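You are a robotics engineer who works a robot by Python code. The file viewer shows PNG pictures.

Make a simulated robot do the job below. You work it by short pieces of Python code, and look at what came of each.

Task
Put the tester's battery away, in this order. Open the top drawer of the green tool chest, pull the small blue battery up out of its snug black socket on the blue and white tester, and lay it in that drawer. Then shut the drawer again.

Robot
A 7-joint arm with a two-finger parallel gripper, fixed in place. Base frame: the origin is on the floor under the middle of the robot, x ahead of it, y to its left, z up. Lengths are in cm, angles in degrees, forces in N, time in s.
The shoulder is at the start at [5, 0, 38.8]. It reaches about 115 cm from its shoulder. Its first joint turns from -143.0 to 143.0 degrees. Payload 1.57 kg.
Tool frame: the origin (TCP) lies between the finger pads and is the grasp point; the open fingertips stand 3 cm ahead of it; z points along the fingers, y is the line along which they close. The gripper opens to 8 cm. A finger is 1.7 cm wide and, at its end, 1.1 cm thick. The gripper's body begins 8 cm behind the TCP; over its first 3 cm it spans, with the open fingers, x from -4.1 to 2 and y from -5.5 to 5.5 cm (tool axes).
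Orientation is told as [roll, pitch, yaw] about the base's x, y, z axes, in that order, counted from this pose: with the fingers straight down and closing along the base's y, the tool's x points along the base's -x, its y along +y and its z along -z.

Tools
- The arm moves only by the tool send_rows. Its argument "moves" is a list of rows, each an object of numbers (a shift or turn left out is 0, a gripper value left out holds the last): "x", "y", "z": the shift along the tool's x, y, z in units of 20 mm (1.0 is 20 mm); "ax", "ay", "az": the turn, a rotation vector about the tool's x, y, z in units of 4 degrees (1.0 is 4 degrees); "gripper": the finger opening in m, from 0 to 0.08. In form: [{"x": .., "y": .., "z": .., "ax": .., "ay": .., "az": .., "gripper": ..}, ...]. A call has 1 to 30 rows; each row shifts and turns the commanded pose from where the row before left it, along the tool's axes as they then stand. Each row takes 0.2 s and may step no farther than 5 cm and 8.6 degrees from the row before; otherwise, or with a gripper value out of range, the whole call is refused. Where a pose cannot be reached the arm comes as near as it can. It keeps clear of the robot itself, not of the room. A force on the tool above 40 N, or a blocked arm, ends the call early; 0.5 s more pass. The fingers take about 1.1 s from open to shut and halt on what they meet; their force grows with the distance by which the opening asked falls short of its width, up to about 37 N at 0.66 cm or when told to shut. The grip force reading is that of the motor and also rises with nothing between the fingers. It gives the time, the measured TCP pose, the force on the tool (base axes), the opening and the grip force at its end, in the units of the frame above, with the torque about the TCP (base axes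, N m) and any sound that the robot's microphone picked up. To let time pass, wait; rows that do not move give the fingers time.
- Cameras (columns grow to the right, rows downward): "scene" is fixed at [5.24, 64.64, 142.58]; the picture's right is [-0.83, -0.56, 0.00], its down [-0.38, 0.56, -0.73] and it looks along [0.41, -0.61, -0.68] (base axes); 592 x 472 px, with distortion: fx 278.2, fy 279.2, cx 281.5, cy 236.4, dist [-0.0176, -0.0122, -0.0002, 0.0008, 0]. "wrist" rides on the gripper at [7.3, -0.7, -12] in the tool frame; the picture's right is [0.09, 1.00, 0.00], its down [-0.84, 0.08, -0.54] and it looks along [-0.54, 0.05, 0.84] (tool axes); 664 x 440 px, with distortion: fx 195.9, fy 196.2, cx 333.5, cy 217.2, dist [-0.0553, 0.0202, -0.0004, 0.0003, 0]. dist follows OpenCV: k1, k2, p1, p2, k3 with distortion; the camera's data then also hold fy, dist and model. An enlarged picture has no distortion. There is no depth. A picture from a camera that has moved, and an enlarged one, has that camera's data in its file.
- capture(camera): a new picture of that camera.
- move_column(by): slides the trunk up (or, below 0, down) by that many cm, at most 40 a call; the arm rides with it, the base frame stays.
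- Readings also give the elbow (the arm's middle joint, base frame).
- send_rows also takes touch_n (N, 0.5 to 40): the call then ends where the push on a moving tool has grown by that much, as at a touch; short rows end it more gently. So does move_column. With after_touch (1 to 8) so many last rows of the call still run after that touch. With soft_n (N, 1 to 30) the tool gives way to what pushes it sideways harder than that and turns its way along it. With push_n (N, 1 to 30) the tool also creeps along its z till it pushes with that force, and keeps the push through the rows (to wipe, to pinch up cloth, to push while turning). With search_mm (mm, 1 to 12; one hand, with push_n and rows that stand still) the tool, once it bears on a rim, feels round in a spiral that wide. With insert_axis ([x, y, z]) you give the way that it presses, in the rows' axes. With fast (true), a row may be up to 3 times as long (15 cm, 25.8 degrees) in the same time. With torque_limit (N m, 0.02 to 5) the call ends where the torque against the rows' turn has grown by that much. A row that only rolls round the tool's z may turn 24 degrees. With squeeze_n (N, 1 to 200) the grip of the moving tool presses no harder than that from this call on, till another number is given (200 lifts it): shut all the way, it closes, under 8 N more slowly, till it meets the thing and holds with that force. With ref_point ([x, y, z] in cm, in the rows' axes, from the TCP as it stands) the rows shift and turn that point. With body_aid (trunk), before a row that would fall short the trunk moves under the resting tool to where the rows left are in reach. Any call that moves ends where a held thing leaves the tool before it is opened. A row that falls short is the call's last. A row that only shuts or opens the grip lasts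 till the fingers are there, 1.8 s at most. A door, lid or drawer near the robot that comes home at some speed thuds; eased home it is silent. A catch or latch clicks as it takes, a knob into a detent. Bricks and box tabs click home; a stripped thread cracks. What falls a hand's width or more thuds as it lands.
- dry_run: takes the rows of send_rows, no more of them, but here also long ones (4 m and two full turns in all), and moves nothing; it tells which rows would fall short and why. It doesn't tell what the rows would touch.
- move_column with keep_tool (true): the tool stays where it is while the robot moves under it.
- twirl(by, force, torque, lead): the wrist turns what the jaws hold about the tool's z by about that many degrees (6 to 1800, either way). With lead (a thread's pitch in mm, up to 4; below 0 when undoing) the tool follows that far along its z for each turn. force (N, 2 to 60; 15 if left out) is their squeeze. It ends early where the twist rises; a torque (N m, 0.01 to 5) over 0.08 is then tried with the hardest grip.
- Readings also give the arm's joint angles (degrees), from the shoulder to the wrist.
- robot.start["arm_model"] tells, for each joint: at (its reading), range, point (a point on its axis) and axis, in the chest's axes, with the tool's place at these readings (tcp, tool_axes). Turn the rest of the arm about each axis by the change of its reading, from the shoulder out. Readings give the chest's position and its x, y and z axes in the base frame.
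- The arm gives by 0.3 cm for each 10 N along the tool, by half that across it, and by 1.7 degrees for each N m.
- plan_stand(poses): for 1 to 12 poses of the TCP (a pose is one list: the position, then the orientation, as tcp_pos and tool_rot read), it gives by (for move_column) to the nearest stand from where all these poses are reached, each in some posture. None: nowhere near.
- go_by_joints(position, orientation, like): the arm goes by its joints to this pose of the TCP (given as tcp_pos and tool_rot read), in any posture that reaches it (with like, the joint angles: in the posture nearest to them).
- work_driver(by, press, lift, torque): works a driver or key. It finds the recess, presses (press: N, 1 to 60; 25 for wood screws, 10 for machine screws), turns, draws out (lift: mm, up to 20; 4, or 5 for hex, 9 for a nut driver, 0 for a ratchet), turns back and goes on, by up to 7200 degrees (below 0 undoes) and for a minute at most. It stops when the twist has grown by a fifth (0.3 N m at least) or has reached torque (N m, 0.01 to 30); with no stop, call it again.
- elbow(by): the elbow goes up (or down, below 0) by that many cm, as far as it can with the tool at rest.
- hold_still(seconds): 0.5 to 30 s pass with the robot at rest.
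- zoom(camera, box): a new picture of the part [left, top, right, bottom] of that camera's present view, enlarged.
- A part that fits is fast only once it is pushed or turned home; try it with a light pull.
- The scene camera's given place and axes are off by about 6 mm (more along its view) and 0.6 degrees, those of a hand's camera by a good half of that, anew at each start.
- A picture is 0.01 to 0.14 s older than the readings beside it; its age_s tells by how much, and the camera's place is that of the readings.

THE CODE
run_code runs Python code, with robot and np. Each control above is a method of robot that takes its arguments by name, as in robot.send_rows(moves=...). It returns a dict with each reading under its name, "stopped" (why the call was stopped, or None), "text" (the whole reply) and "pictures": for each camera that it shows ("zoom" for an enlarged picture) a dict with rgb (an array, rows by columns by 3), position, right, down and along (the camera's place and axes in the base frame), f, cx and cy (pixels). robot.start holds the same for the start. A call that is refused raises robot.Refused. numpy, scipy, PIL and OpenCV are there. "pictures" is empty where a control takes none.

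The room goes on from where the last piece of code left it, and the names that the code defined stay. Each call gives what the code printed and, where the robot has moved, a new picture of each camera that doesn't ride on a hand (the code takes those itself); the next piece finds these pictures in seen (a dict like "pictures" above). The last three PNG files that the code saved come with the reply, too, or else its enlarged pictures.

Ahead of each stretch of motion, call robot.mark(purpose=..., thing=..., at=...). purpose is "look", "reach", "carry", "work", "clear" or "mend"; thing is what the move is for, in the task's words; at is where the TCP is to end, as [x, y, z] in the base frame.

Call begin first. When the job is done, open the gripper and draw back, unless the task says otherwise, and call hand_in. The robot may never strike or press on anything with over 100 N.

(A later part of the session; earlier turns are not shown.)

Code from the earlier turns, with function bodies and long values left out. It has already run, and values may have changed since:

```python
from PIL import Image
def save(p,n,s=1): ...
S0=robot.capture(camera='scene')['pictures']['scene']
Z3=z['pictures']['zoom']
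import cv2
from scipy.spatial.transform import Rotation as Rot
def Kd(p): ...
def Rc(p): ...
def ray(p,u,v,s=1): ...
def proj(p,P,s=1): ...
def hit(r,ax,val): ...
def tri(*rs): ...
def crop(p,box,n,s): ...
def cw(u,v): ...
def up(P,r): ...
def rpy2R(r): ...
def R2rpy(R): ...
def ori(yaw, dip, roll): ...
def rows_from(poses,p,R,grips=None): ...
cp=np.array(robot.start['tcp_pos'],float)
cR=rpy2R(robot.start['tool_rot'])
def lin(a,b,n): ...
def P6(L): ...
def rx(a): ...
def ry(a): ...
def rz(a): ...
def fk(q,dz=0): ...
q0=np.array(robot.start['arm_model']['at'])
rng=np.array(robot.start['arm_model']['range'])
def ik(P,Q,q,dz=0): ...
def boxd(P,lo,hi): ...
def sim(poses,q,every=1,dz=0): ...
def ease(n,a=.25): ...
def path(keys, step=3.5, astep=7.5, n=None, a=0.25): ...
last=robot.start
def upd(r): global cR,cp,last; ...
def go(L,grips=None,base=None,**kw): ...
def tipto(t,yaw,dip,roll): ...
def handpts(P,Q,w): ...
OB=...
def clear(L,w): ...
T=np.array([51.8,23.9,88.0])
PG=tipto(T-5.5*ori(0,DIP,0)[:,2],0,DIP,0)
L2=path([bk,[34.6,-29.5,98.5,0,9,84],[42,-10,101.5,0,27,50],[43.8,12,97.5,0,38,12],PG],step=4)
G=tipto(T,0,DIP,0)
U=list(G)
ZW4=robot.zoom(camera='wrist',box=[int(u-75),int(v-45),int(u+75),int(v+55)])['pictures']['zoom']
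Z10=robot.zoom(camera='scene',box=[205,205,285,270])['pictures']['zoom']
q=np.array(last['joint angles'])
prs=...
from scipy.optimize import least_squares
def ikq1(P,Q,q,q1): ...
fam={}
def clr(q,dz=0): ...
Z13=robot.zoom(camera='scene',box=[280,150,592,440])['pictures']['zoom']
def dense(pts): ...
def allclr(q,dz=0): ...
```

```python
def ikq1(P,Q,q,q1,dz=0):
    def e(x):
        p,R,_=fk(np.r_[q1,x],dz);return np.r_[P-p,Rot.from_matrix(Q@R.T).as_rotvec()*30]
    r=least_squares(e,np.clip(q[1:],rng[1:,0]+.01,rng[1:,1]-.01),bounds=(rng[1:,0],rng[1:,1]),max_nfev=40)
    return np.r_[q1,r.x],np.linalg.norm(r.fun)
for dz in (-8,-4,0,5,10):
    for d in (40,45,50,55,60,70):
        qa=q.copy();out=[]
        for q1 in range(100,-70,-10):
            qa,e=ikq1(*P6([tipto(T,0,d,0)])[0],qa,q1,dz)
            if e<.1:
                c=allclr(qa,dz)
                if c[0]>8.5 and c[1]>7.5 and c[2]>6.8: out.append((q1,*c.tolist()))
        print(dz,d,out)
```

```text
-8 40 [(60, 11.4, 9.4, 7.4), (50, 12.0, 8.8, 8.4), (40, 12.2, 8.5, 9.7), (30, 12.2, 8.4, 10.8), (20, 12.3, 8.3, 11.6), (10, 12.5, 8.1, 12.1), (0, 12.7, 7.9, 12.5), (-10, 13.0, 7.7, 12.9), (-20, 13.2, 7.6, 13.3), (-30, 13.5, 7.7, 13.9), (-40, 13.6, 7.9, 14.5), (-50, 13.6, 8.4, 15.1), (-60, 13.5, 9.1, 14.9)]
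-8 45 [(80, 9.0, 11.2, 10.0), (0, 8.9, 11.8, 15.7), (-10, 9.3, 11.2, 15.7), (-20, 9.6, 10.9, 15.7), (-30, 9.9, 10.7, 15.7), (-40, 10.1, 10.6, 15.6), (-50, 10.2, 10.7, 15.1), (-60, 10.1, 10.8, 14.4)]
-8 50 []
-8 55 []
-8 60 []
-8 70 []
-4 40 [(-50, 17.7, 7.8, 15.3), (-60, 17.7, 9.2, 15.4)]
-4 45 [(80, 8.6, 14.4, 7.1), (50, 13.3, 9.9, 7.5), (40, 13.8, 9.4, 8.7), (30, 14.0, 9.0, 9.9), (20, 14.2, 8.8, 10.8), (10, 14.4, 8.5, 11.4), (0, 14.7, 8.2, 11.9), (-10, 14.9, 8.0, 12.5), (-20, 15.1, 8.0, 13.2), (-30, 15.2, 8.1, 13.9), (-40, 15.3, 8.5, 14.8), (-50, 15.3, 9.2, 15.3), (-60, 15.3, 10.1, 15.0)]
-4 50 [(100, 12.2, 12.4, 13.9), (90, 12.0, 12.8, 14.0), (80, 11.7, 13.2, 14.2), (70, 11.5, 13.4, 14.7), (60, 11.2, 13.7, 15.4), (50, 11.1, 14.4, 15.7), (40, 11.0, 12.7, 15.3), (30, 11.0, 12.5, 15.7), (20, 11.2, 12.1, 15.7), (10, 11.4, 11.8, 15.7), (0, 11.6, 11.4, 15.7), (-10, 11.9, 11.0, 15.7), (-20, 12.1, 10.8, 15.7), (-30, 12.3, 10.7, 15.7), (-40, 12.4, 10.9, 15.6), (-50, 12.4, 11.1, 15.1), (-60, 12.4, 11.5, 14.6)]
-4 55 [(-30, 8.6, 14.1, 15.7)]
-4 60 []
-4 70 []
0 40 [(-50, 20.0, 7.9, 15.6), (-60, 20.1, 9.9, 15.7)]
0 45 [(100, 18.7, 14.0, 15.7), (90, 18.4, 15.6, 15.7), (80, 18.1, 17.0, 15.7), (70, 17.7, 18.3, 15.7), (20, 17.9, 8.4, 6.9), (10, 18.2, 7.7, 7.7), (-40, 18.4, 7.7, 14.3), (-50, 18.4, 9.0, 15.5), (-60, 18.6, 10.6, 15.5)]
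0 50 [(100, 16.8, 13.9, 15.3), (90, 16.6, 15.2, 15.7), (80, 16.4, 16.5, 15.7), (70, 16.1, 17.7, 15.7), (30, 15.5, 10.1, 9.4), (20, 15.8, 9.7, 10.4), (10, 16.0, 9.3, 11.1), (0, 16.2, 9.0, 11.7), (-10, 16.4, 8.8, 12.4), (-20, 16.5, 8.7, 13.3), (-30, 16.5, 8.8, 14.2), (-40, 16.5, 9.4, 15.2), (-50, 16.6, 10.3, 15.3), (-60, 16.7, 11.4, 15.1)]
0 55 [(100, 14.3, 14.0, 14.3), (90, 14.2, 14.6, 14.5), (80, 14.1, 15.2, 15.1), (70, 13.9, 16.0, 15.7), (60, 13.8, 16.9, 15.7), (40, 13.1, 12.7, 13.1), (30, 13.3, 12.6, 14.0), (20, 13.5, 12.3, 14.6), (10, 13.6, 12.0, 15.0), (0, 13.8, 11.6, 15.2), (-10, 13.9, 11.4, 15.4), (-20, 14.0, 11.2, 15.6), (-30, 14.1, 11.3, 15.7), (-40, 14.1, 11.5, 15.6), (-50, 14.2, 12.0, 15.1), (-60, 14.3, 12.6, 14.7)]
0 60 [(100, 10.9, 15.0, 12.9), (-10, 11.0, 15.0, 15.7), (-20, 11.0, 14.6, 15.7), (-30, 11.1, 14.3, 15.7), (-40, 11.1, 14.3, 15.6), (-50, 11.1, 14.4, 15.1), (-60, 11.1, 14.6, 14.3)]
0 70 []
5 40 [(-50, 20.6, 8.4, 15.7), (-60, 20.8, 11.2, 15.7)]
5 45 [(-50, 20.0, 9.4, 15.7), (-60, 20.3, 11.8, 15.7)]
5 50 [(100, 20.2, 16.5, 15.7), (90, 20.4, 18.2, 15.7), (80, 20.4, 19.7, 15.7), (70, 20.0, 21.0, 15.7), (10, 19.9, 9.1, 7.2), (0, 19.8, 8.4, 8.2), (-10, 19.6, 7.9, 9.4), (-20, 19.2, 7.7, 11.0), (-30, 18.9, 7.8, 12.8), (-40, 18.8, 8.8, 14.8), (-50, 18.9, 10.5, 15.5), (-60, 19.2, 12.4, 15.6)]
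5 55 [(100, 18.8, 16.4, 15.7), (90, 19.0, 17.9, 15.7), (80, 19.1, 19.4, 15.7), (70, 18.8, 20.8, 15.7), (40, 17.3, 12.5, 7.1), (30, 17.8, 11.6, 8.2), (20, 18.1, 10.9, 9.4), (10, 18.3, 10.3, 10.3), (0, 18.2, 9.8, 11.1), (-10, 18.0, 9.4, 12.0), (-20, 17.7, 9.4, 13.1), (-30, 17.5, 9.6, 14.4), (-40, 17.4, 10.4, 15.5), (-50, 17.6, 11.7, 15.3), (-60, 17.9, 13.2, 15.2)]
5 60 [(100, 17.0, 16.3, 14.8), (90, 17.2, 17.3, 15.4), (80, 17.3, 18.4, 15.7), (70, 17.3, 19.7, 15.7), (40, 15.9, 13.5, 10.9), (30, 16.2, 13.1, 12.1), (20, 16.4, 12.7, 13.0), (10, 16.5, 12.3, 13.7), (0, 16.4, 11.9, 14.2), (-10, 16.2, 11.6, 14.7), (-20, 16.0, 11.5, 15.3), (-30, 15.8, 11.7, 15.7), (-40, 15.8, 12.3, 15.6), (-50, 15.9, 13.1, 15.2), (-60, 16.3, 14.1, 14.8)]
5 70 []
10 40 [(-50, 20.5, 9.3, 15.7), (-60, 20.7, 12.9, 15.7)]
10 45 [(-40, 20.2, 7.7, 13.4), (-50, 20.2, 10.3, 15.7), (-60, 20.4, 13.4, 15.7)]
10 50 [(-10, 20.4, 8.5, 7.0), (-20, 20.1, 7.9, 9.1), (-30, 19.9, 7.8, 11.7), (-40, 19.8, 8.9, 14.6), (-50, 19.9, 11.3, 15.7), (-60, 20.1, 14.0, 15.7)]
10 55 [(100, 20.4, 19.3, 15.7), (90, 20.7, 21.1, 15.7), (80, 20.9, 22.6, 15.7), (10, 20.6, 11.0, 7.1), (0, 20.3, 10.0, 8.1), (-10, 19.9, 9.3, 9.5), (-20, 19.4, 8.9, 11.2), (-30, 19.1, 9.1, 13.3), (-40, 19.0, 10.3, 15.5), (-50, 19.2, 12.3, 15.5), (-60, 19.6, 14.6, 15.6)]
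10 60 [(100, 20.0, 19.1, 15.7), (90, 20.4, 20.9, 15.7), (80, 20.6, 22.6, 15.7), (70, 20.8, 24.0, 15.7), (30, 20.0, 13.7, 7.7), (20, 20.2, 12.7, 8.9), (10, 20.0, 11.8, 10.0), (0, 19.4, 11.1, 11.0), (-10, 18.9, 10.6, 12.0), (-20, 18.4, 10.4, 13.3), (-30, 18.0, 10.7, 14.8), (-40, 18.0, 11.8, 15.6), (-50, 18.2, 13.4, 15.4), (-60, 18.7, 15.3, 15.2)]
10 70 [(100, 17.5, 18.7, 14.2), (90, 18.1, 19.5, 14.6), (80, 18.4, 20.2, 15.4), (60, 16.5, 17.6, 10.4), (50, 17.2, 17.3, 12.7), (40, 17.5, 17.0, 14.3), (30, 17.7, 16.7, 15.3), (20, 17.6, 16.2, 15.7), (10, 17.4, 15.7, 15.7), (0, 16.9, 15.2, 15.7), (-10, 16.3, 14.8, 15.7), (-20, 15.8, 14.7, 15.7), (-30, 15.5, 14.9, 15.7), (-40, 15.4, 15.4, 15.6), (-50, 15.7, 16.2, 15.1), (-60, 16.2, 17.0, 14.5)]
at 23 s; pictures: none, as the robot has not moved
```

```python
def cyl(q,dz=0,r=4.3,hl=5.0):
    q=np.radians(q);L=7.18;p=np.array([4.93,0,47.29+dz]);R=rz(-q[0]);out=[]
    an=np.linspace(0,2*np.pi,24,endpoint=False)
    def add(p,R,ax):
        a=R[:,ax];b=R[:,1-ax];c=R[:,2]
        out.append(np.concatenate([p+a*h+r*(np.outer(np.cos(an),b)+np.outer(np.sin(an),c)) for h in(-hl,0,hl)]))
    for f,a,n,ax in [(ry,q[1],3,1),(rx,q[2],2,0),(ry,q[3],4,1)]:
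        for i in range(n): add(p,R,ax);R=R@f(a);p=p+R[:,2]*L
    R=R@rz(q[4]);p=p+R[:,2]*6.31
    for l in (L,L,6): add(p,R,1);R=R@ry(q[5]);p=p+R[:,2]*l
    return np.concatenate(out)
def sclr(q,dz=0):
    D=cyl(q,dz)
    return np.array([boxd(D,[20,12.9,68],[106,200,78]).min(),boxd(D,[-19,10.5,103+dz],[5.5,19.5,114+dz]).min(),boxd(D,[-5.4,15,38+dz],[-5.4,15,103+dz]).min()-2.5]).round(1)
im=cv2.resize(Z13['rgb'].astype(np.uint8),None,fx=2,fy=2,interpolation=cv2.INTER_CUBIC)
for a,b in proj(Z13,cyl(q),2): cv2.circle(im,(int(a),int(b)),1,(255,0,0),-1)
Image.fromarray(im[80:800,0:700]).resize((1190,1224)).save('ov.png')
print('now',sclr(q))
def trace(keys,q,dzs):
    K=np.array(keys);w=[];em=0
    for i in range(len(K)-1):
        for t in np.linspace(0,1,9)[1:]:
            dz=dzs[i]+(dzs[i+1]-dzs[i])*t
            q,e=ik(*P6([K[i]+(K[i+1]-K[i])*t])[0],q,dz);w.append(sclr(q,dz));em=max(em,e)
    return q,np.min(w,0),round(em,2)
for dz in (0,-4,-7,-10):
    for d in (35,40,45,50,55):
        g=tipto(T,0,d,0);uu=list(g);uu[2]+=3.5
        a=trace([PG,PG,g],q,[0,dz,dz]);b=trace([g,uu],a[0],[dz,dz]);print(dz,d,a[0].round(0),a[1:],'| up',b[0].round(0),b[1:])
```

```text
now [3.6 6.6 1.9]
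0 35 [ 80. -21. -21.  20. 111.  38. -20.] (array([0. , 6.6, 0.7]), np.float64(0.09)) | up [ 82. -19. -17.  18. 105.  37. -16.] (array([0. , 9.5, 0.8]), np.float64(0.0))
0 40 [ 81. -19. -19.  18. 106.  38. -17.] (array([0.1, 6.6, 1.1]), np.float64(0.09)) | up [ 83. -17. -15.  15. 103.  38. -12.] (array([ 0.2, 10.1,  1.2]), np.float64(0.0))
0 45 [ 82. -17. -17.  16. 104.  39. -13.] (array([1.1, 6.6, 1.4]), np.float64(0.09)) | up [ 85. -15. -14.  12. 102.  39.  -7.] (array([ 1.4, 10.2,  1.6]), np.float64(0.0))
0 50 [ 80. -15. -17.  12. 101.  39.  -7.] (array([3.2, 6.6, 1.2]), np.float64(0.09)) | up [ 84. -12. -14.   8. 101.  39.   2.] (array([3.3, 8.1, 1.6]), np.float64(0.01))
0 55 [ 79. -11. -17.   8.  99.  39.   3.] (array([4. , 6.6, 1.1]), np.float64(0.19)) | up [ 97.  -8. -11.   1. 114.  39.  18.] (array([4.1, 8.3, 2.5]), np.float64(1.0))
-4 35 [ 81. -19. -17.  17. 104.  37. -16.] (array([0.3, 6. , 1.2]), np.float64(0.08)) | up [ 84. -16. -14.  14. 101.  36. -10.] (array([0.6, 8.9, 1.3]), np.float64(0.0))
-4 40 [ 83. -17. -15.  15. 102.  38. -11.] (array([0.9, 6. , 1.7]), np.float64(0.08)) | up [ 86. -14. -12.  11. 101.  37.  -4.] (array([1.2, 8.1, 1.8]), np.float64(0.0))
-4 45 [ 84. -14. -14.  12. 101.  38.  -6.] (array([1.7, 6. , 1.7]), np.float64(0.08)) | up [ 88. -11. -11.   7. 103.  38.   5.] (array([2. , 6.7, 2.5]), np.float64(0.0))
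-4 50 [ 85. -11. -13.   7. 102.  39.   3.] (array([2.9, 6. , 1.7]), np.float64(0.08)) | up [117.  -9.  -4.   1. 131.  39.  18.] (array([0.9, 7.1, 3.4]), np.float64(2.32))
-4 55 [105.  -8.  -9.   0. 122.  39.  19.] (array([1.4, 6. , 1.7]), np.float64(1.91)) | up [141. -11.   2.   4. 155.  39.  18.] (array([0. , 8.3, 8.1]), np.float64(14.5))
-7 35 [ 83. -16. -14.  15. 101.  36. -11.] (array([1. , 4.1, 1.7]), np.float64(0.07)) | up [ 86. -14. -12.  11. 100.  36.  -4.] (array([1.2, 7.1, 1.9]), np.float64(0.0))
-7 40 [ 84. -14. -13.  12. 100.  37.  -5.] (array([1.4, 4.1, 1.8]), np.float64(0.07)) | up [ 88. -11. -10.   6. 101.  37.   5.] (array([1.7, 5.7, 2.5]), np.float64(0.0))
-7 45 [ 87. -11. -12.   8. 102.  38.   3.] (array([2. , 4.1, 1.8]), np.float64(0.07)) | up [124.  -9.  -1.   2. 136.  39.  17.] (array([0. , 6.1, 3.6]), np.float64(1.94))
-7 50 [107.  -8.  -7.   1. 122.  39.  17.] (array([0.5, 4.1, 1.8]), np.float64(0.95)) | up [139.  -7.   2.  -1. 154.  37.  22.] (array([0. , 6.7, 8.4]), np.float64(8.06))
-7 55 [141.  -9.   2.   1. 155.  39.  21.] (array([0.6, 3.9, 1.8]), np.float64(7.75)) | up [140.  -7.   2.  -1. 157.  37.  22.] (array([ 2.1,  6.7, 10.6]), np.float64(7.41))
-10 35 [ 81. -14. -13.  11.  97.  35.  -4.] (array([2.3, 2.3, 1.9]), np.float64(0.06)) | up [ 86. -10. -10.   5.  98.  35.   7.] (array([2.4, 4.6, 2.1]), np.float64(0.0))
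-10 40 [ 85. -11. -11.   7.  99.  37.   4.] (array([2.2, 2.3, 1.9]), np.float64(0.06)) | up [137. -10.   3.   3. 145.  39.  17.] (array([0. , 5.1, 3.6]), np.float64(2.91))
-10 45 [110.  -9.  -5.   2. 123.  39.  15.] (array([0.1, 2.3, 1.9]), np.float64(0.21)) | up [137.  -8.   2.   1. 150.  37.  20.] (array([0. , 6.3, 9.2]), np.float64(5.44))
-10 50 [139.  -8.   2.  -1. 153.  38.  22.] (array([0. , 2.3, 1.9]), np.float64(5.01)) | up [140.  -7.   2.  -1. 156.  36.  22.] (array([ 2.2,  5.9, 10.6]), np.float64(7.29))
-10 55 [139.  -9.   2.   3. 154.  38.  19.] (array([0.3, 2.3, 1.9]), np.float64(11.17)) | up [140.  -8.   1.   3. 157.  37.  19.] (array([ 0.4,  7.2, 10.6]), np.float64(12.95))
at 23 s; pictures: ov.png
```

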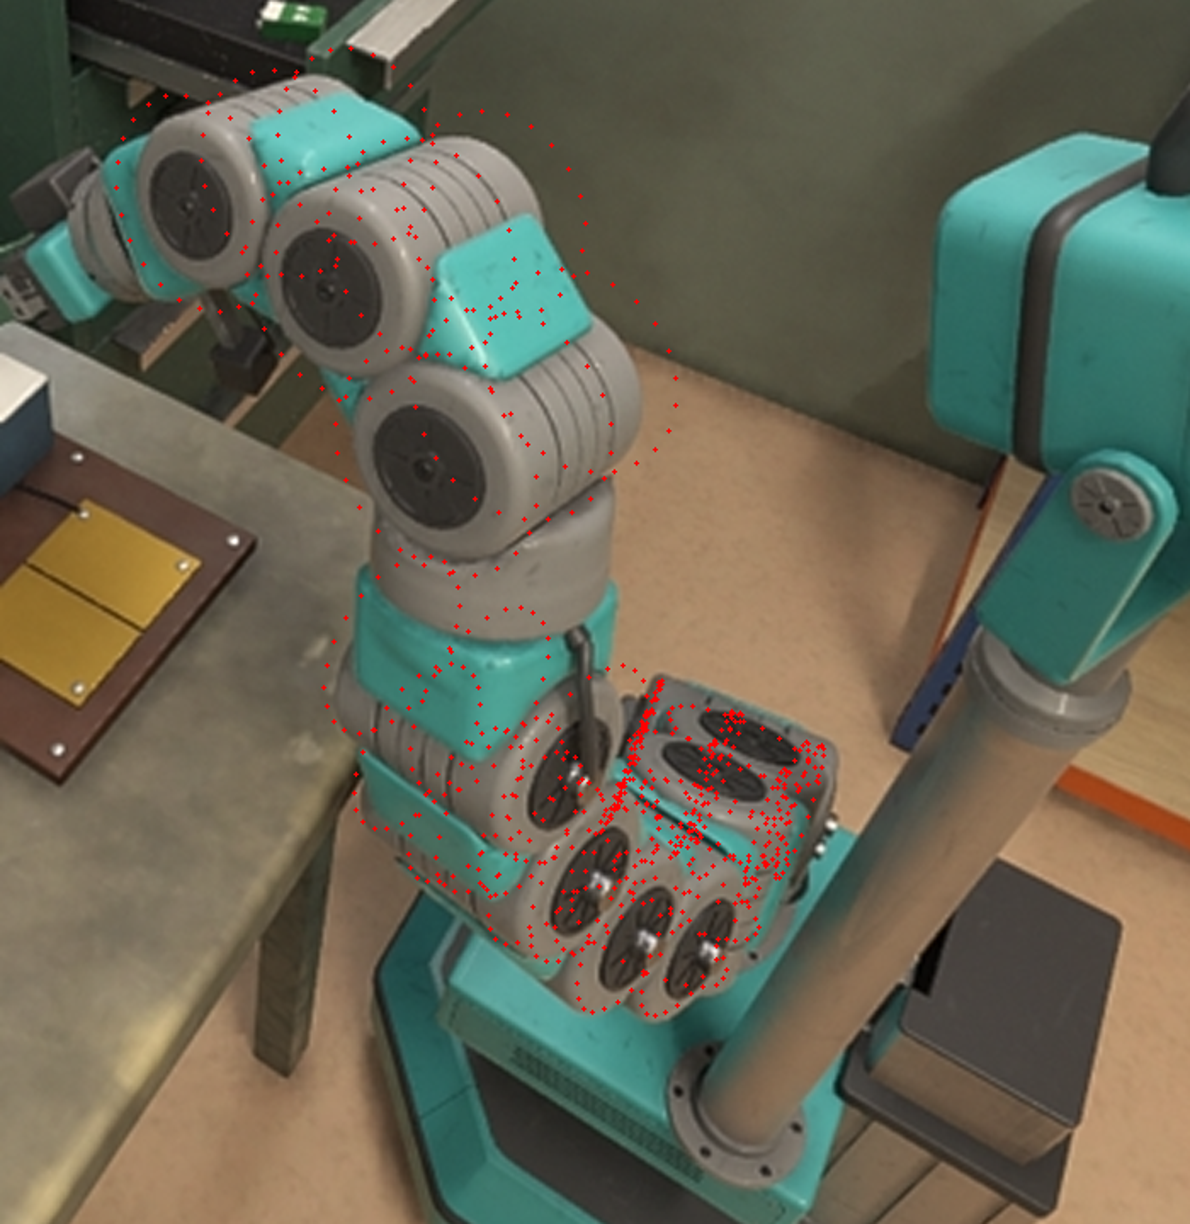

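```python
def pg(d,back=5.5): return tipto(T-back*ori(0,d,0)[:,2],0,d,0)
for name,pose in [('pg45',pg(45)),('pg45 3.5',pg(45,3.5)),('pg48',pg(48,4.5)),('pg50',pg(50,4.5)),('pg52',pg(52,4.5)),('g45',pg(45,0)),('g47',pg(47,0))]:
    qa,w,e=trace([PG,pose],q,[0,0]);print(name,'min-norm',qa.round(0),w,e)
    for q1 in range(80,-50,-12):
        qa,e=ikq1(*P6([pose])[0],qa,q1)
        way=np.min([sclr(q+(qa-q)*t) for t in np.linspace(0,1,11)],0)
        print('    ',qa.round(0),'e %.1f'%e,sclr(qa),'elbow z %.1f'%fk(qa)[2][8,2],'jointway',way)
```

```text
ow z 96.8 jointway [ 3.6  2.2 -2.4]
     [ 32.  -6. -18.  10.  55.  33.  11.] e 0.0 [12.2  0.3  0. ] elbow z 97.7 jointway [ 3.6  0.3 -2.3]
     [ 20.  -4. -18.  10.  43.  32.  15.] e 0.0 [12.6  0.   2.3] elbow z 98.5 jointway [ 3.6  0.  -2.4]
     [  8.  -2. -16.  10.  30.  32.  19.] e 0.0 [12.9  0.   3. ] elbow z 99.3 jointway [ 3.6  0.  -2.2]
     [ -4.  -1. -14.  11.  18.  31.  23.] e 0.0 [13.4  0.   2.7] elbow z 100.1 jointway [ 3.6  0.  -2.4]
     [-16.  -0. -11.  11.   5.  31.  27.] e 0.0 [13.3  0.2  3.6] elbow z 100.8 jointway [ 3.6  0.  -2.3]
     [-28.   1.  -8.  12.  -8.  31.  31.] e 0.0 [13.6  0.   4.9] elbow z 101.4 jointway [ 3.6  0.  -2.4]
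     [-40.   1.  -4.  12. -21.  31.  35.] e 0.0 [13.6  0.   7.1] elbow z 101.8 jointway [ 3.6  0.  -2.4]
pg45 3.5 min-norm [ 81. -16. -15.  14.  98.  39. -11.] [4.  6.9 1.3] 0.12
     [ 80. -16. -15.  14.  98.  39. -11.] e 0.0 [4.4 8.8 1.1] elbow z 92.1 jointway [3.6 6.6 1.1]
     [ 68. -14. -18.  13.  91.  37.  -6.] e 0.0 [ 8.   7.3 -0.6] elbow z 93.4 jointway [ 3.6  6.6 -0.6]
     [ 56. -11. -19.  12.  81.  34.  -1.] e 0.0 [10.1  5.  -2. ] elbow z 94.7 jointway [ 3.6  5.  -2.4]
     [ 44.  -9. -20.  11.  69.  33.   5.] e 0.0 [11.1  3.9 -1.8] elbow z 95.9 jointway [ 3.6  3.3 -2.3]
     [ 32.  -6. -20.  10.  57.  32.  10.] e 0.0 [11.8  1.6 -0. ] elbow z 97.0 jointway [ 3.6  1.6 -2.3]
     [ 20.  -4. -19.  10.  44.  31.  14.] e 0.0 [12.3  0.4  2.4] elbow z 97.9 jointway [ 3.6  0.  -2.3]
     [  8.  -2. -17.  11.  31.  30.  18.] e 0.0 [12.9  0.   3.1] elbow z 98.8 jointway [ 3.6  0.  -2.2]
     [ -4.  -1. -14.  11.  18.  30.  22.] e 0.0 [13.3  0.3  2.8] elbow z 99.6 jointway [ 3.6  0.  -2.3]
     [-16.   0. -11.  12.   5.  30.  27.] e 0.0 [13.3  1.   3.7] elbow z 100.4 jointway [ 3.6  0.  -2.3]
     [-28.   1.  -8.  13.  -8.  30.  31.] e 0.0 [13.5  0.3  5.3] elbow z 101.0 jointway [ 3.6  0.  -2.4]
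     [-40.   1.  -3.  13. -22.  30.  36.] e 0.0 [13.6  0.2  7.6] elbow z 101.5 jointway [ 3.6  0.  -2.4]
pg48 min-norm [ 78. -14. -14.  12.  95.  39.  -5.] [4.3 6.8 1.2] 0.15
     [ 80. -14. -14.  12.  96.  39.  -5.] e 0.7 [5.5 7.9 1.6] elbow z 94.3 jointway [3.6 6.6 1.5]
     [ 68. -12. -16.  10.  88.  37.  -1.] e 0.0 [ 8.7  5.3 -0.6] elbow z 95.5 jointway [ 3.6  5.3 -0.6]
     [ 56.  -9. -18.   9.  78.  36.   5.] e 0.0 [ 9.8  4.7 -0.4] elbow z 96.7 jointway [ 3.6  4.1 -1.5]
     [ 44.  -7. -18.   8.  66.  35.  10.] e 0.0 [10.3  2.5  1.1] elbow z 97.6 jointway [ 3.6  2.5 -1.9]
     [ 32.  -4. -18.   8.  54.  34.  14.] e 0.0 [10.5  0.9  3. ] elbow z 98.4 jointway [ 3.6  0.6 -2.3]
     [ 20.  -2. -17.   8.  41.  34.  18.] e 0.0 [10.9  0.6  5. ] elbow z 99.0 jointway [ 3.6  0.  -2.1]
     [  8.  -1. -16.   8.  29.  33.  21.] e 0.0 [11.2  1.   5.1] elbow z 99.7 jointway [ 3.6  0.  -2.3]
     [ -4.   0. -13.   9.  17.  33.  24.] e 0.0 [11.6  2.2  4.9] elbow z 100.3 jointway [ 3.6  0.  -2.4]
     [-16.   1. -10.  10.   4.  32.  27.] e 0.0 [11.9  1.9  5.3] elbow z 100.9 jointway [ 3.6  0.  -2.2]
     [-28.   2.  -7.  10.  -8.  32.  30.] e 0.0 [12.1  1.   6.6] elbow z 101.4 jointway [ 3.6  0.  -2.3]
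     [-40.   2.  -3.  11. -21.  32.  33.] e 0.0 [12.2  0.9  8.3] elbow z 101.7 jointway [ 3.6  0.  -2.3]
pg50 min-norm [ 77. -12. -14.  10.  94.  39.  -1.] [4.4 6.2 1.2] 0.27
     [ 80. -13. -14.  10.  97.  39.  -1.] e 1.1 [5.8 6.9 2. ] elbow z 95.4 jointway [3.6 6.6 1.7]
     [ 68. -10. -16.   8.  87.  38.   3.] e 0.0 [8.6 5.4 0.1] elbow z 96.6 jointway [ 3.6  5.2 -0. ]
     [ 56.  -7. -17.   7.  76.  36.   9.] e 0.0 [9.3 4.5 1. ] elbow z 97.7 jointway [ 3.6  4.1 -0.9]
     [ 44.  -5. -18.   6.  64.  36.  14.] e 0.0 [9.5 2.2 3.5] elbow z 98.4 jointway [ 3.6  2.1 -1.6]
     [ 32.  -3. -17.   6.  52.  35.  18.] e 0.0 [9.5 1.8 5.5] elbow z 99.0 jointway [ 3.6  0.4 -2. ]
     [ 20.  -1. -17.   6.  40.  35.  20.] e 0.0 [9.7 2.  6.7] elbow z 99.5 jointway [ 3.6  0.  -2.3]
     [  8.   0. -15.   7.  28.  35.  22.] e 0.0 [10.   2.7  6.6] elbow z 100.0 jointway [ 3.6  0.  -2.2]
     [ -4.   1. -13.   8.  16.  34.  25.] e 0.0 [10.3  3.6  6.4] elbow z 100.5 jointway [ 3.6  0.  -2.3]
     [-16.   2. -10.   8.   4.  34.  27.] e 0.0 [10.9  2.8  6.5] elbow z 101.0 jointway [ 3.6  0.  -2.4]
     [-28.   3.  -6.   9.  -9.  34.  29.] e 0.0 [11.   2.1  7.4] elbow z 101.5 jointway [ 3.6  0.  -2.4]
     [-40.   3.  -3.   9. -21.  34.  32.] e 0.0 [11.1  2.   8.9] elbow z 101.7 jointway [ 3.6  0.  -2.2]
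pg52 min-norm [ 76. -10. -14.   7.  94.  39.   4.] [4.5 6.  1.2] 0.51
     [ 80. -10. -14.   7.  97.  39.   6.] e 1.4 [6.3 6.7 2.6] elbow z 97.1 jointway [3.6 6.6 1.8]
     [ 68.  -8. -16.   6.  87.  38.   9.] e 0.0 [8.3 5.9 1.4] elbow z 97.8 jointway [3.6 5.2 0.6]
     [ 56.  -5. -17.   4.  75.  37.  15.] e 0.0 [8.7 3.7 3.5] elbow z 98.7 jointway [ 3.6  3.7 -0.3]
     [ 44.  -3. -17.   4.  63.  37.  19.] e 0.0 [8.7 3.3 6.5] elbow z 99.2 jointway [ 3.6  2.1 -0.9]
     [ 32.  -1. -17.   4.  51.  37.  22.] e 0.0 [8.5 3.5 8.1] elbow z 99.5 jointway [ 3.6  0.4 -1.6]
     [ 20.   0. -16.   4.  39.  37.  23.] e 0.0 [8.5 3.9 8.7] elbow z 99.8 jointway [ 3.6  0.  -2. ]
     [  8.   2. -14.   5.  27.  36.  24.] e 0.0 [8.6 4.5 8.3] elbow z 100.2 jointway [ 3.6  0.  -2.1]
     [ -4.   2. -12.   6.  15.  36.  25.] e 0.0 [8.9 5.1 8.1] elbow z 100.6 jointway [ 3.6  0.  -2. ]
     [-16.   3.  -9.   7.   3.  36.  27.] e 0.0 [9.7 4.  7.9] elbow z 101.1 jointway [ 3.6  0.  -2.3]
     [-28.   4.  -6.   8.  -9.  35.  29.] e 0.0 [9.9 3.3 8.3] elbow z 101.4 jointway [ 3.6  0.  -2.3]
     [-40.   4.  -2.   8. -21.  35.  31.] e 0.0 [10.   3.1  9.4] elbow z 101.7 jointway [ 3.6  0.  -2.4]
g45 min-norm [ 82. -17. -17.  16. 104.  39. -13.] [1.1 7.2 1.4] 0.1
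     [ 80. -17. -18.  15. 103.  38. -12.] e 0.0 [ 1.6 11.3  1. ] elbow z 90.0 jointway [1.6 6.6 1. ]
     [ 68. -15. -20.  14.  96.  36.  -8.] e 0.0 [ 5.5 10.2 -0.5] elbow z 91.4 jointway [ 3.6  6.6 -0.5]
     [ 56. -12. -22.  13.  85.  34.  -3.] e 0.0 [ 8.7  7.6 -2.2] elbow z 93.0 jointway [ 3.6  6.5 -2.2]
     [ 44.  -9. -22.  12.  73.  32.   3.] e 0.0 [10.1  6.4 -1.8] elbow z 94.4 jointway [ 3.6  5.1 -2.2]
     [ 32.  -6. -22.  11.  60.  30.   8.] e 0.0 [10.9  3.9  0.5] elbow z 95.6 jointway [ 3.6  3.1 -2.3]
     [ 20.  -4. -20.  12.  47.  29.  13.] e 0.0 [11.6  1.8  2.4] elbow z 96.7 jointway [ 3.6  0.6 -2.4]
     [  8.  -2. -18.  12.  33.  29.  17.] e 0.0 [12.3  1.3  3.2] elbow z 97.8 jointway [ 3.6  0.  -2.2]
     [ -4.  -1. -15.  13.  19.  28.  22.] e 0.0 [13.   1.8  3.1] elbow z 98.8 jointway [ 3.6  0.  -2.1]
     [-16.   0. -11.  13.   5.  27.  27.] e 0.0 [13.   2.6  4. ] elbow z 99.8 jointway [ 3.6  0.  -2.3]
     [-28.   1.  -7.  14.  -9.  27.  32.] e 0.0 [13.3  1.6  6. ] elbow z 100.5 jointway [ 3.6  0.  -2.4]
     [-40.   1.  -2.  14. -23.  28.  37.] e 0.0 [13.4  1.6  8.7] elbow z 100.9 jointway [ 3.6  0.  -2.3]
g47 min-norm [ 81. -16. -17.  14. 103.  39. -11.] [1.9 7.2 1.3] 0.11
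     [ 80. -16. -18.  14. 102.  39. -10.] e 0.0 [ 2.3 11.7  1.1] elbow z 91.0 jointway [2.3 6.6 1.1]
     [ 68. -14. -20.  13.  94.  36.  -6.] e 0.0 [ 6.1  9.3 -0.4] elbow z 92.5 jointway [ 3.6  6.6 -0.4]
     [ 56. -11. -21.  11.  83.  34.  -0.] e 0.0 [ 8.6  7.3 -1.6] elbow z 93.9 jointway [ 3.6  6.5 -2. ]
     [ 44.  -8. -21.  10.  71.  32.   5.] e 0.0 [ 9.6  6.3 -0.6] elbow z 95.2 jointway [ 3.6  4.7 -2.4]
     [ 32.  -5. -21.  10.  58.  31.  10.] e 0.0 [10.2  3.3  1.8] elbow z 96.3 jointway [ 3.6  2.9 -2.4]
     [ 20.  -3. -20.  11.  45.  30.  14.] e 0.0 [10.8  2.2  4. ] elbow z 97.3 jointway [ 3.6  0.4 -2.4]
     [  8.  -1. -17.  11.  32.  30.  18.] e 0.0 [11.5  2.1  4.2] elbow z 98.2 jointway [ 3.6  0.  -2.3]
     [ -4.  -0. -14.  12.  18.  29.  22.] e 0.0 [12.1  2.9  4.2] elbow z 99.1 jointway [ 3.6  0.  -2.3]
     [-16.   1. -11.  13.   5.  29.  26.] e 0.0 [12.3  3.2  4.9] elbow z 100.0 jointway [ 3.6  0.  -2.3]
     [-28.   1.  -7.  13.  -9.  29.  31.] e 0.0 [12.5  2.3  6.6] elbow z 100.6 jointway [ 3.6  0.  -2.4]
     [-40.   2.  -2.  13. -23.  29.  36.] e 0.0 [12.7  2.4  9.2] elbow z 101.0 jointway [ 3.6  0.  -2.2]
at 23 s; pictures: none, as the robot has not moved
```

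```python
def worst(pose,qs):
    P,Q=P6([pose])[0];res=[]
    for sgn in(1,-1):
        qa=qs.copy()
        for k in range(0,16):
            q1=qs[0]+sgn*k*8
            if abs(q1)>141:break
            qa,e=ikq1(P,Q,qa,q1)
            if e>.4:break
            D=cyl(qa);res.append((sclr(qa)[0],round(q1),round(min(boxd(D,*OB[k]).min() for k in('handle','front','side')),1)))
    return (min(res),min(r[1] for r in res),max(r[1] for r in res),min(r[2] for r in res)) if res else None
DIP=50
G=tipto(T,0,DIP,0);U=list(G);U[2]+=3.5
for yaw in (0,-20):
    PL=tipto([58.3,-17,87.6],yaw,43,180)
    keys=[U,tipto([53,15,95.5],0,42,60),tipto([56,-4,97.5],yaw*.6,36,155),tipto([58.1,-15.3,94],yaw,41,178),PL]
    L3=path(keys,step=4,astep=8.4,a=.15);print(yaw,len(L3),clear(L3,4))
    qa=trace([PG,G,U],q,[0,0,0])[0]
    for i,v_ in enumerate(L3):
        qa,e=ik(*P6([v_])[0],qa)
        if i%3==0 or i==len(L3)-1: print(i,v_,qa.round(0),'%.1f'%e,sclr(qa),worst(v_,qa))
    LL=lin(PG,G,3)+[U]+list(L3[1::2])+[PL]
    print(robot.dry_run(moves=rows_from(P6(LL),cp,cR))['text'])
```

```text
0 27 {'handle': 2.2, 'front': 1.6, 'side': 3.3, 'chest': 4.3, 'tester': 6.0, 'table': 11.7, 'batt': 1.2}
0 [49.89 23.71 93.92  0.   49.76  1.51] [ 85. -12. -14.   8. 101.  39.   3.] 0.0 [4.2 8.1 2.9] ((np.float64(4.2), 85, np.float64(27.3)), -35, 85, np.float64(24.5))
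3 [50.1  21.2  95.33  0.   46.89 20.01] [ 88. -13. -13.  10. 102.  39.  15.] 0.0 [3.3 8.3 3.4] ((np.float64(3.3), 88, np.float64(25.7)), -32, 88, np.float64(24.7))
6 [50.48 17.54 96.87  0.   43.61 44.42] [ 92. -13. -12.  12. 102.  39.  32.] 0.0 [2.  8.7 4.2] ((np.float64(2.0), 92, np.float64(23.3)), -28, 92, np.float64(23.3))
9 [50.94 13.53 97.77  0.   41.21 68.93] [ 96. -13. -12.  13. 103.  39.  50.] 0.0 [0.9 9.4 5. ] ((np.float64(0.9), 96, np.float64(20.6)), -24, 96, np.float64(20.6))
12 [51.46  9.57 98.41  0.   39.09 93.47] [ 99. -13. -12.  14. 105.  39.  70.] 0.0 [ 0.1 10.1  5.7] ((np.float64(0.1), 99, np.float64(18.2)), -21, 99, np.float64(18.2))
15 [ 52.1    5.18  98.92   0.    37.29 118.04] [101. -13. -13.  15. 106.  38.  89.] 0.0 [ 0.  10.7  6.3] ((np.float64(0.0), 101, np.float64(16.0)), -19, 101, np.float64(16.0))
18 [ 52.99  -0.43  99.22   0.    36.17 142.64] [103. -11. -14.  15. 108.  38. 110.] 0.0 [ 0.  11.3  6.7] ((np.float64(0.0), 103, np.float64(14.2)), -17, 103, np.float64(14.2))
21 [ 54.58  -9.14  98.51   0.    37.59 167.02] [107.  -8. -16.  12. 109.  37. 132.] 0.0 [ 2.4 13.2  7.4] ((np.float64(1.8), 115, np.float64(12.9)), -13, 115, np.float64(12.9))
24 [ 56.06 -16.71  92.33   0.    42.37 179.7 ] [107.  -6. -20.  12. 109.  36. 137.] 0.0 [ 4.7 17.   7.7] ((np.float64(2.8), 115, np.float64(7.8)), -13, 115, np.float64(7.8))
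26 [ 56.11 -17.    89.65   0.    43.   180.  ] [105.  -8. -22.  14. 110.  36. 133.] 0.0 [ 3.1 17.8  7.2] ((np.float64(1.3), 113, np.float64(5.2)), -15, 113, np.float64(5.2))
every row is in reach
-20 28 {'handle': 2.2, 'front': 0.9, 'side': 2.5, 'chest': 3.3, 'tester': 6.0, 'table': 11.7, 'batt': 1.2}
0 [49.89 23.7  93.91  0.   49.77  1.49] [ 85. -12. -14.   8. 101.  39.   3.] 0.0 [4.2 8.1 2.9] ((np.float64(4.2), 85, np.float64(27.3)), -35, 85, np.float64(24.5))
3 [50.1  21.16 95.3   0.   46.94 19.94] [ 88. -13. -13.  10. 102.  39.  15.] 0.0 [3.4 8.3 3.3] ((np.float64(3.4), 88, np.float64(25.6)), -32, 88, np.float64(24.7))
6 [50.49 17.46 96.88  0.   43.57 44.82] [ 92. -13. -12.  12. 102.  39.  33.] 0.0 [2.  8.7 4.2] ((np.float64(2.0), 92, np.float64(23.2)), -28, 92, np.float64(23.2))
9 [50.96 13.41 97.79 -0.17 41.15 69.7 ] [ 96. -14. -12.  13. 103.  39.  51.] 0.0 [0.9 9.4 5.1] ((np.float64(0.9), 96, np.float64(20.6)), -24, 96, np.float64(20.6))
12 [51.47  9.63 98.41 -1.84 39.1  93.62] [100. -14. -12.  14. 104.  39.  71.] 0.0 [ 0.  10.3  5.9] ((np.float64(0.0), 100, np.float64(18.5)), -20, 100, np.float64(18.5))
15 [ 52.08   5.66  98.89  -4.85  37.4  116.7 ] [103. -14. -12.  15. 105.  38.  92.] 0.0 [ 0.  11.2  6.5] ((np.float64(0.0), 103, np.float64(16.9)), -17, 103, np.float64(16.9))
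18 [ 52.88   0.86  99.19  -8.8   36.28 139.22] [107. -13. -13.  15. 105.  38. 114.] 0.0 [ 0.  12.4  7. ] ((np.float64(0.0), 107, np.float64(15.3)), -13, 107, np.float64(15.3))
21 [ 54.08  -5.77  99.06 -13.75  36.48 161.07] [111. -12. -14.  14. 106.  37. 136.] 0.0 [ 0.  13.8  7.6] ((np.float64(0.0), 103, np.float64(13.9)), -1, 119, np.float64(13.8))
24 [ 56.05 -14.99  95.22 -20.    41.42 178.6 ] [115. -10. -18.  12. 107.  35. 155.] 0.0 [ 0.5 17.   8.3] ((np.float64(0.0), 123, np.float64(10.6)), 51, 131, np.float64(9.0))
27 [ 56.24 -16.25  89.65 -20.    43.   180.  ] [110. -12. -23.  15. 110.  36. 149.] 0.0 [ 0.  20.1  7.5] ((np.float64(0.0), 110, np.float64(5.6)), 38, 118, np.float64(5.6))
every row is in reach
at 23 s; pictures: scene
```

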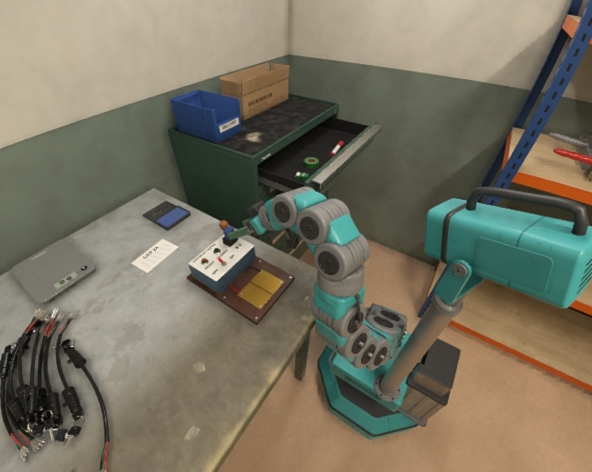

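```python
U=list(G);U[2]+=4
for ym,yp in ((15,5),(20,10)):
    PL=tipto([58.3,-17,87.6],yp,44,180)
    keys=[U,tipto([53,15,95.5],ym*.8,46,55),tipto([56,-4,97.5],ym,40,155),tipto([58.1,-15.3,94],yp+2,43,178),PL]
    L3=path(keys,step=4,astep=8.4,a=.15);print(ym,yp,len(L3),clear(L3,4))
    qU=trace([PG,G,U],q,[0,0,0])[0];qa=qU
    for i,v_ in enumerate(L3):
        qa,e=ik(*P6([v_])[0],qa)
        if i%3==0 or i==len(L3)-1: print(i,v_,qa.round(0),'%.1f'%e,sclr(qa))
    LL=lin(PG,G,3)+[U]+list(L3[1::2])+[PL]
    print(robot.dry_run(moves=rows_from(P6(LL),cp,cR))['text'])
PP=tipto([57,-16,97],0,40,180)
qa=np.array([40,2,-6,9,38,31,150.])
for q1 in (60,40,20):
    qa,e=ikq1(*P6([PP])[0],qa,q1);print(qa.round(0),e)
    for t in np.linspace(0,1,6): qq=qU+(qa-qU)*t;p,R,_=fk(qq);print('   ',p+3*R[:,2],sclr(qq))
```

```text
15 5 26 {'handle': 2.6, 'front': 1.5, 'side': 3.5, 'chest': 4.0, 'tester': 6.6, 'table': 12.2, 'batt': 1.7}
0 [49.91 23.58 94.44  0.52 49.85  1.93] [ 85. -11. -13.   8. 102.  39.   4.] 0.0 [4.4 7.9 3.2]
3 [50.34 19.72 96.12  6.83 48.1  25.24] [ 87. -11. -13.   9. 103.  39.  16.] 0.1 [4.2 7.9 3.6]
6 [50.92 14.89 97.6  11.88 46.12 53.17] [ 89. -10. -13.  10. 104.  39.  34.] 0.1 [4.2 8.  4.2]
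9 [51.48 10.62 98.28 13.16 44.31 78.56] [ 92.  -9. -13.  11. 105.  39.  53.] 0.0 [3.8 8.3 4.8]
12 [ 52.03   6.6   98.84  14.11  42.4  103.7 ] [ 94.  -8. -14.  11. 107.  39.  73.] 0.0 [3.3 8.9 5.4]
15 [ 52.71   2.06  99.25  14.74  40.79 128.63] [ 97.  -7. -14.  11. 108.  39.  94.] 0.0 [ 3.1 10.   6. ]
18 [ 53.7   -4.08  99.43  15.    40.   153.34] [100.  -5. -15.   9. 109.  38. 117.] 0.0 [ 5.4 11.7  7.1]
21 [ 55.44 -13.02  97.61   9.47  42.01 173.74] [106.  -1. -16.   5. 107.  36. 142.] 0.0 [10.7 14.6  8.8]
24 [ 56.15 -17.13  90.42   5.14  43.92 179.98] [104.  -5. -21.  12. 107.  36. 133.] 0.0 [ 5.7 17.2  7.4]
25 [ 56.15 -17.19  89.68   5.    44.   180.  ] [103.  -6. -21.  13. 107.  36. 131.] 0.0 [ 5.2 17.4  7.3]
every row is in reach
20 10 25 {'handle': 2.7, 'front': 1.3, 'side': 3.5, 'chest': 3.8, 'tester': 6.6, 'table': 12.2, 'batt': 1.7}
0 [49.91 23.54 94.46  0.77 49.83  2.18] [ 85. -11. -14.   8. 102.  39.   4.] 0.0 [4.4 7.9 3.2]
3 [50.41 19.17 96.29  9.97 47.9  28.02] [ 86. -10. -14.  10. 104.  39.  15.] 0.1 [4.4 7.9 3.6]
6 [51.05 14.03 97.72 16.16 45.85 57.19] [ 88.  -9. -14.  10. 105.  39.  34.] 0.1 [4.5 8.  4.3]
9 [51.63  9.66 98.4  17.81 43.94 83.41] [ 90.  -8. -14.  11. 106.  39.  54.] 0.0 [4.3 8.5 4.9]
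12 [ 52.22   5.47  98.95  19.04  42.01 109.31] [ 93.  -7. -14.  11. 108.  39.  75.] 0.0 [3.9 9.4 5.6]
15 [ 52.98   0.53  99.32  19.8   40.49 134.9 ] [ 96.  -5. -14.  10. 109.  38.  97.] 0.0 [ 4.6 10.5  6.5]
18 [ 54.16  -6.54  99.3   19.47  40.19 159.81] [100.  -2. -15.   7. 108.  37. 123.] 0.0 [ 9.1 12.4  8.2]
21 [ 55.98 -15.94  95.79  11.8   43.09 178.25] [106.   1. -17.   4. 104.  35. 146.] 0.0 [13.5 17.1  9.1]
24 [ 56.17 -17.37  89.68  10.    44.   180.  ] [102.  -4. -21.  12. 106.  36. 129.] 0.0 [ 6.8 17.1  7.6]
every row is in reach
[ 60.   2.  -8.   8.  53.  32. 155.] 2.7926114110972276e-14
    [51.8 23.9 92. ] [4.5 7.9 3.2]
    [51.14 17.21 97.27] [7.4 5.4 3. ]
    [ 51.27   9.35 100.59] [8.9 3.4 4. ]
    [ 52.33   0.82 101.7 ] [10.3  3.8  6.7]
    [ 54.29  -7.81 100.48] [11.5  8.5 10.1]
    [ 57. -16.  97.] [12.7 14.3 11.4]
[ 40.   3.  -2.   8.  32.  31. 158.] 4.4372148408181235e-14
    [51.8 23.9 92. ] [4.5 7.9 3.2]
    [49.06 17.99 99.09] [8.8 3.5 2.2]
    [ 48.     9.89 103.5 ] [11.2  0.   3.1]
    [ 49.09   0.71 104.66] [13.2  3.7  7.2]
    [ 52.27  -8.3  102.4 ] [13.9  8.9 10.7]
    [ 57. -16.  97.] [14.1 13.6 10.8]
[ 20.   3.   4.   8.  11.  30. 161.] 2.897313969534611e-13
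    [51.8 23.9 92. ] [4.5 7.9 3.2]
    [ 46.65  19.01 100.82] [10.1  1.1  1.4]
    [ 44.13  10.49 106.35] [12.8  0.   2. ]
    [ 45.3    0.3  107.58] [14.1  2.2  7.1]
    [ 50.02  -9.16 104.23] [14.4  7.6  9.8]
    [ 57. -16.  97.] [13.2 13.3  9.4]
at 23 s; pictures: scene
```

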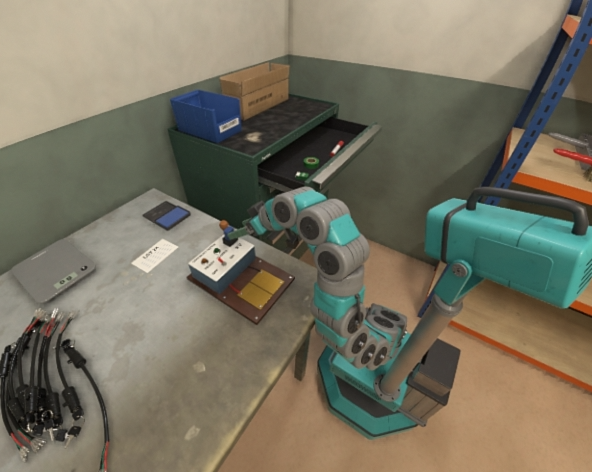

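```python
k3=Z3['f']/Z10['f']
Pt={k:tri(ray(Z3,a[0]+7.7*k3,a[1]-1.3*k3,2),ray(ZW4,b[0]-6,b[1]+7.3,2)) for k,(a,b) in prs.items()}
for k in Pt: print(k,Pt[k])
c=(Pt['bat top front -y'][0]+Pt['bat top back +y'][0])/2; st=np.mean([Pt[k][0][2] for k in Pt if 'sock top' in k]);print(c,st)
T=np.array([c[0]+.25,c[1],st+.87]);assert np.linalg.norm(T-[51.6,23.9,88.05])<.5
G=tipto(T,0,50,0);U=list(G);U[2]+=4
cur=[*cp,0,40.3,0]
L=path([cur,tipto(T+[-1.7,0,2.0],0,47.5,0),G],step=1.2,astep=2.5)
qa=q.copy()
for v_ in L: qa,e=ik(*P6([v_])[0],qa);print(v_,sclr(qa))
d=robot.dry_run(moves=rows_from(P6(L),cp,cR));print(d['text']);assert 'every row' in d['text']
robot.mark(purpose='reach',thing='small blue battery',at=[float(v) for v in G[:3]])
go(L,touch_n=6)
q=np.array(last['joint angles']);print(sclr(q))
u,v=proj(robot.capture(camera='wrist')['pictures']['wrist'],T)[0]
ZW6=robot.zoom(camera='wrist',box=[int(u-75),int(v-50),int(u+75),int(v+50)])['pictures']['zoom'];save(ZW6,'zw6.png',2)
Z14=robot.zoom(camera='scene',box=[205,212,255,257])['pictures']['zoom'];save(Z14,'z14.png',2)
```

```text
sock bot front +y (array([49.76, 25.79, 85.16]), [0.09, 0.09])
sock bot front -y (array([49.83, 22.02, 85.1 ]), [0.06, 0.06])
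sock top front +y (array([49.8 , 25.81, 87.3 ]), [0.09, 0.09])
sock top front -y (array([49.92, 22.02, 87.23]), [0.05, 0.05])
sock top back +y (array([52.56, 25.78, 87.28]), [0.06, 0.06])
bat top front +y (array([50.37, 25.27, 90.15]), [0.05, 0.05])
bat top front -y (array([50.49, 22.59, 90.09]), [0.02, 0.02])
bat top back +y (array([51.98, 25.28, 90.19]), [0.03, 0.03])
[51.23 23.94 90.14] 87.27105138316647
[45.72 23.89 93.35  0.   41.2   0.  ] [4.1 7.1 1.5]
[46.27 23.91 93.19  0.   43.32  0.  ] [4.5 7.7 1.3]
[46.96 23.93 92.84  0.   45.58  0.  ] [4.8 8.7 1.2]
[47.85 23.94 92.29  0.   47.67  0.  ] [4.7 9.4 1.3]
[48.64 23.94 91.56  0.   49.01  0.  ] [4.3 9.6 1.4]
[49.29 23.94 90.78  0.   49.79  0.  ] [ 3.9 10.2  1.3]
[49.56 23.94 90.44  0.   50.    0.  ] [ 3.7 10.4  1.3]
every row is in reach
time_s: 25.9
tcp_pos: [49.6, 24.17, 90.49]
tool_rot: [-0.1, -40.6, 0.0]
force: [-0.2, 0.2, -0.8]
moment: [-0.01, -0.01, 0.02]
gripper_width: 5.0
grasp_force: 0.2
joint angles: [79.4, -14.9, -17.0, 12.8, 100.2, 38.9, -7.4]
elbow: [17.13, 26.84, 92.72]
joints allow a turn about the tool's z of: [180.0, 0.0]
trunk travel left (down, up): [-10.8, 10.2]
chest position: [0.02, 0.13, 47.31]
chest axes: [[1.0, 0.0, -0.0004], [0.0, 1.0, -0.0028], [0.0004, 0.0028, 1.0]]
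[ 3.6 10.7  1.2]
at 26 s; pictures: scene, zw6.png, z14.png
```

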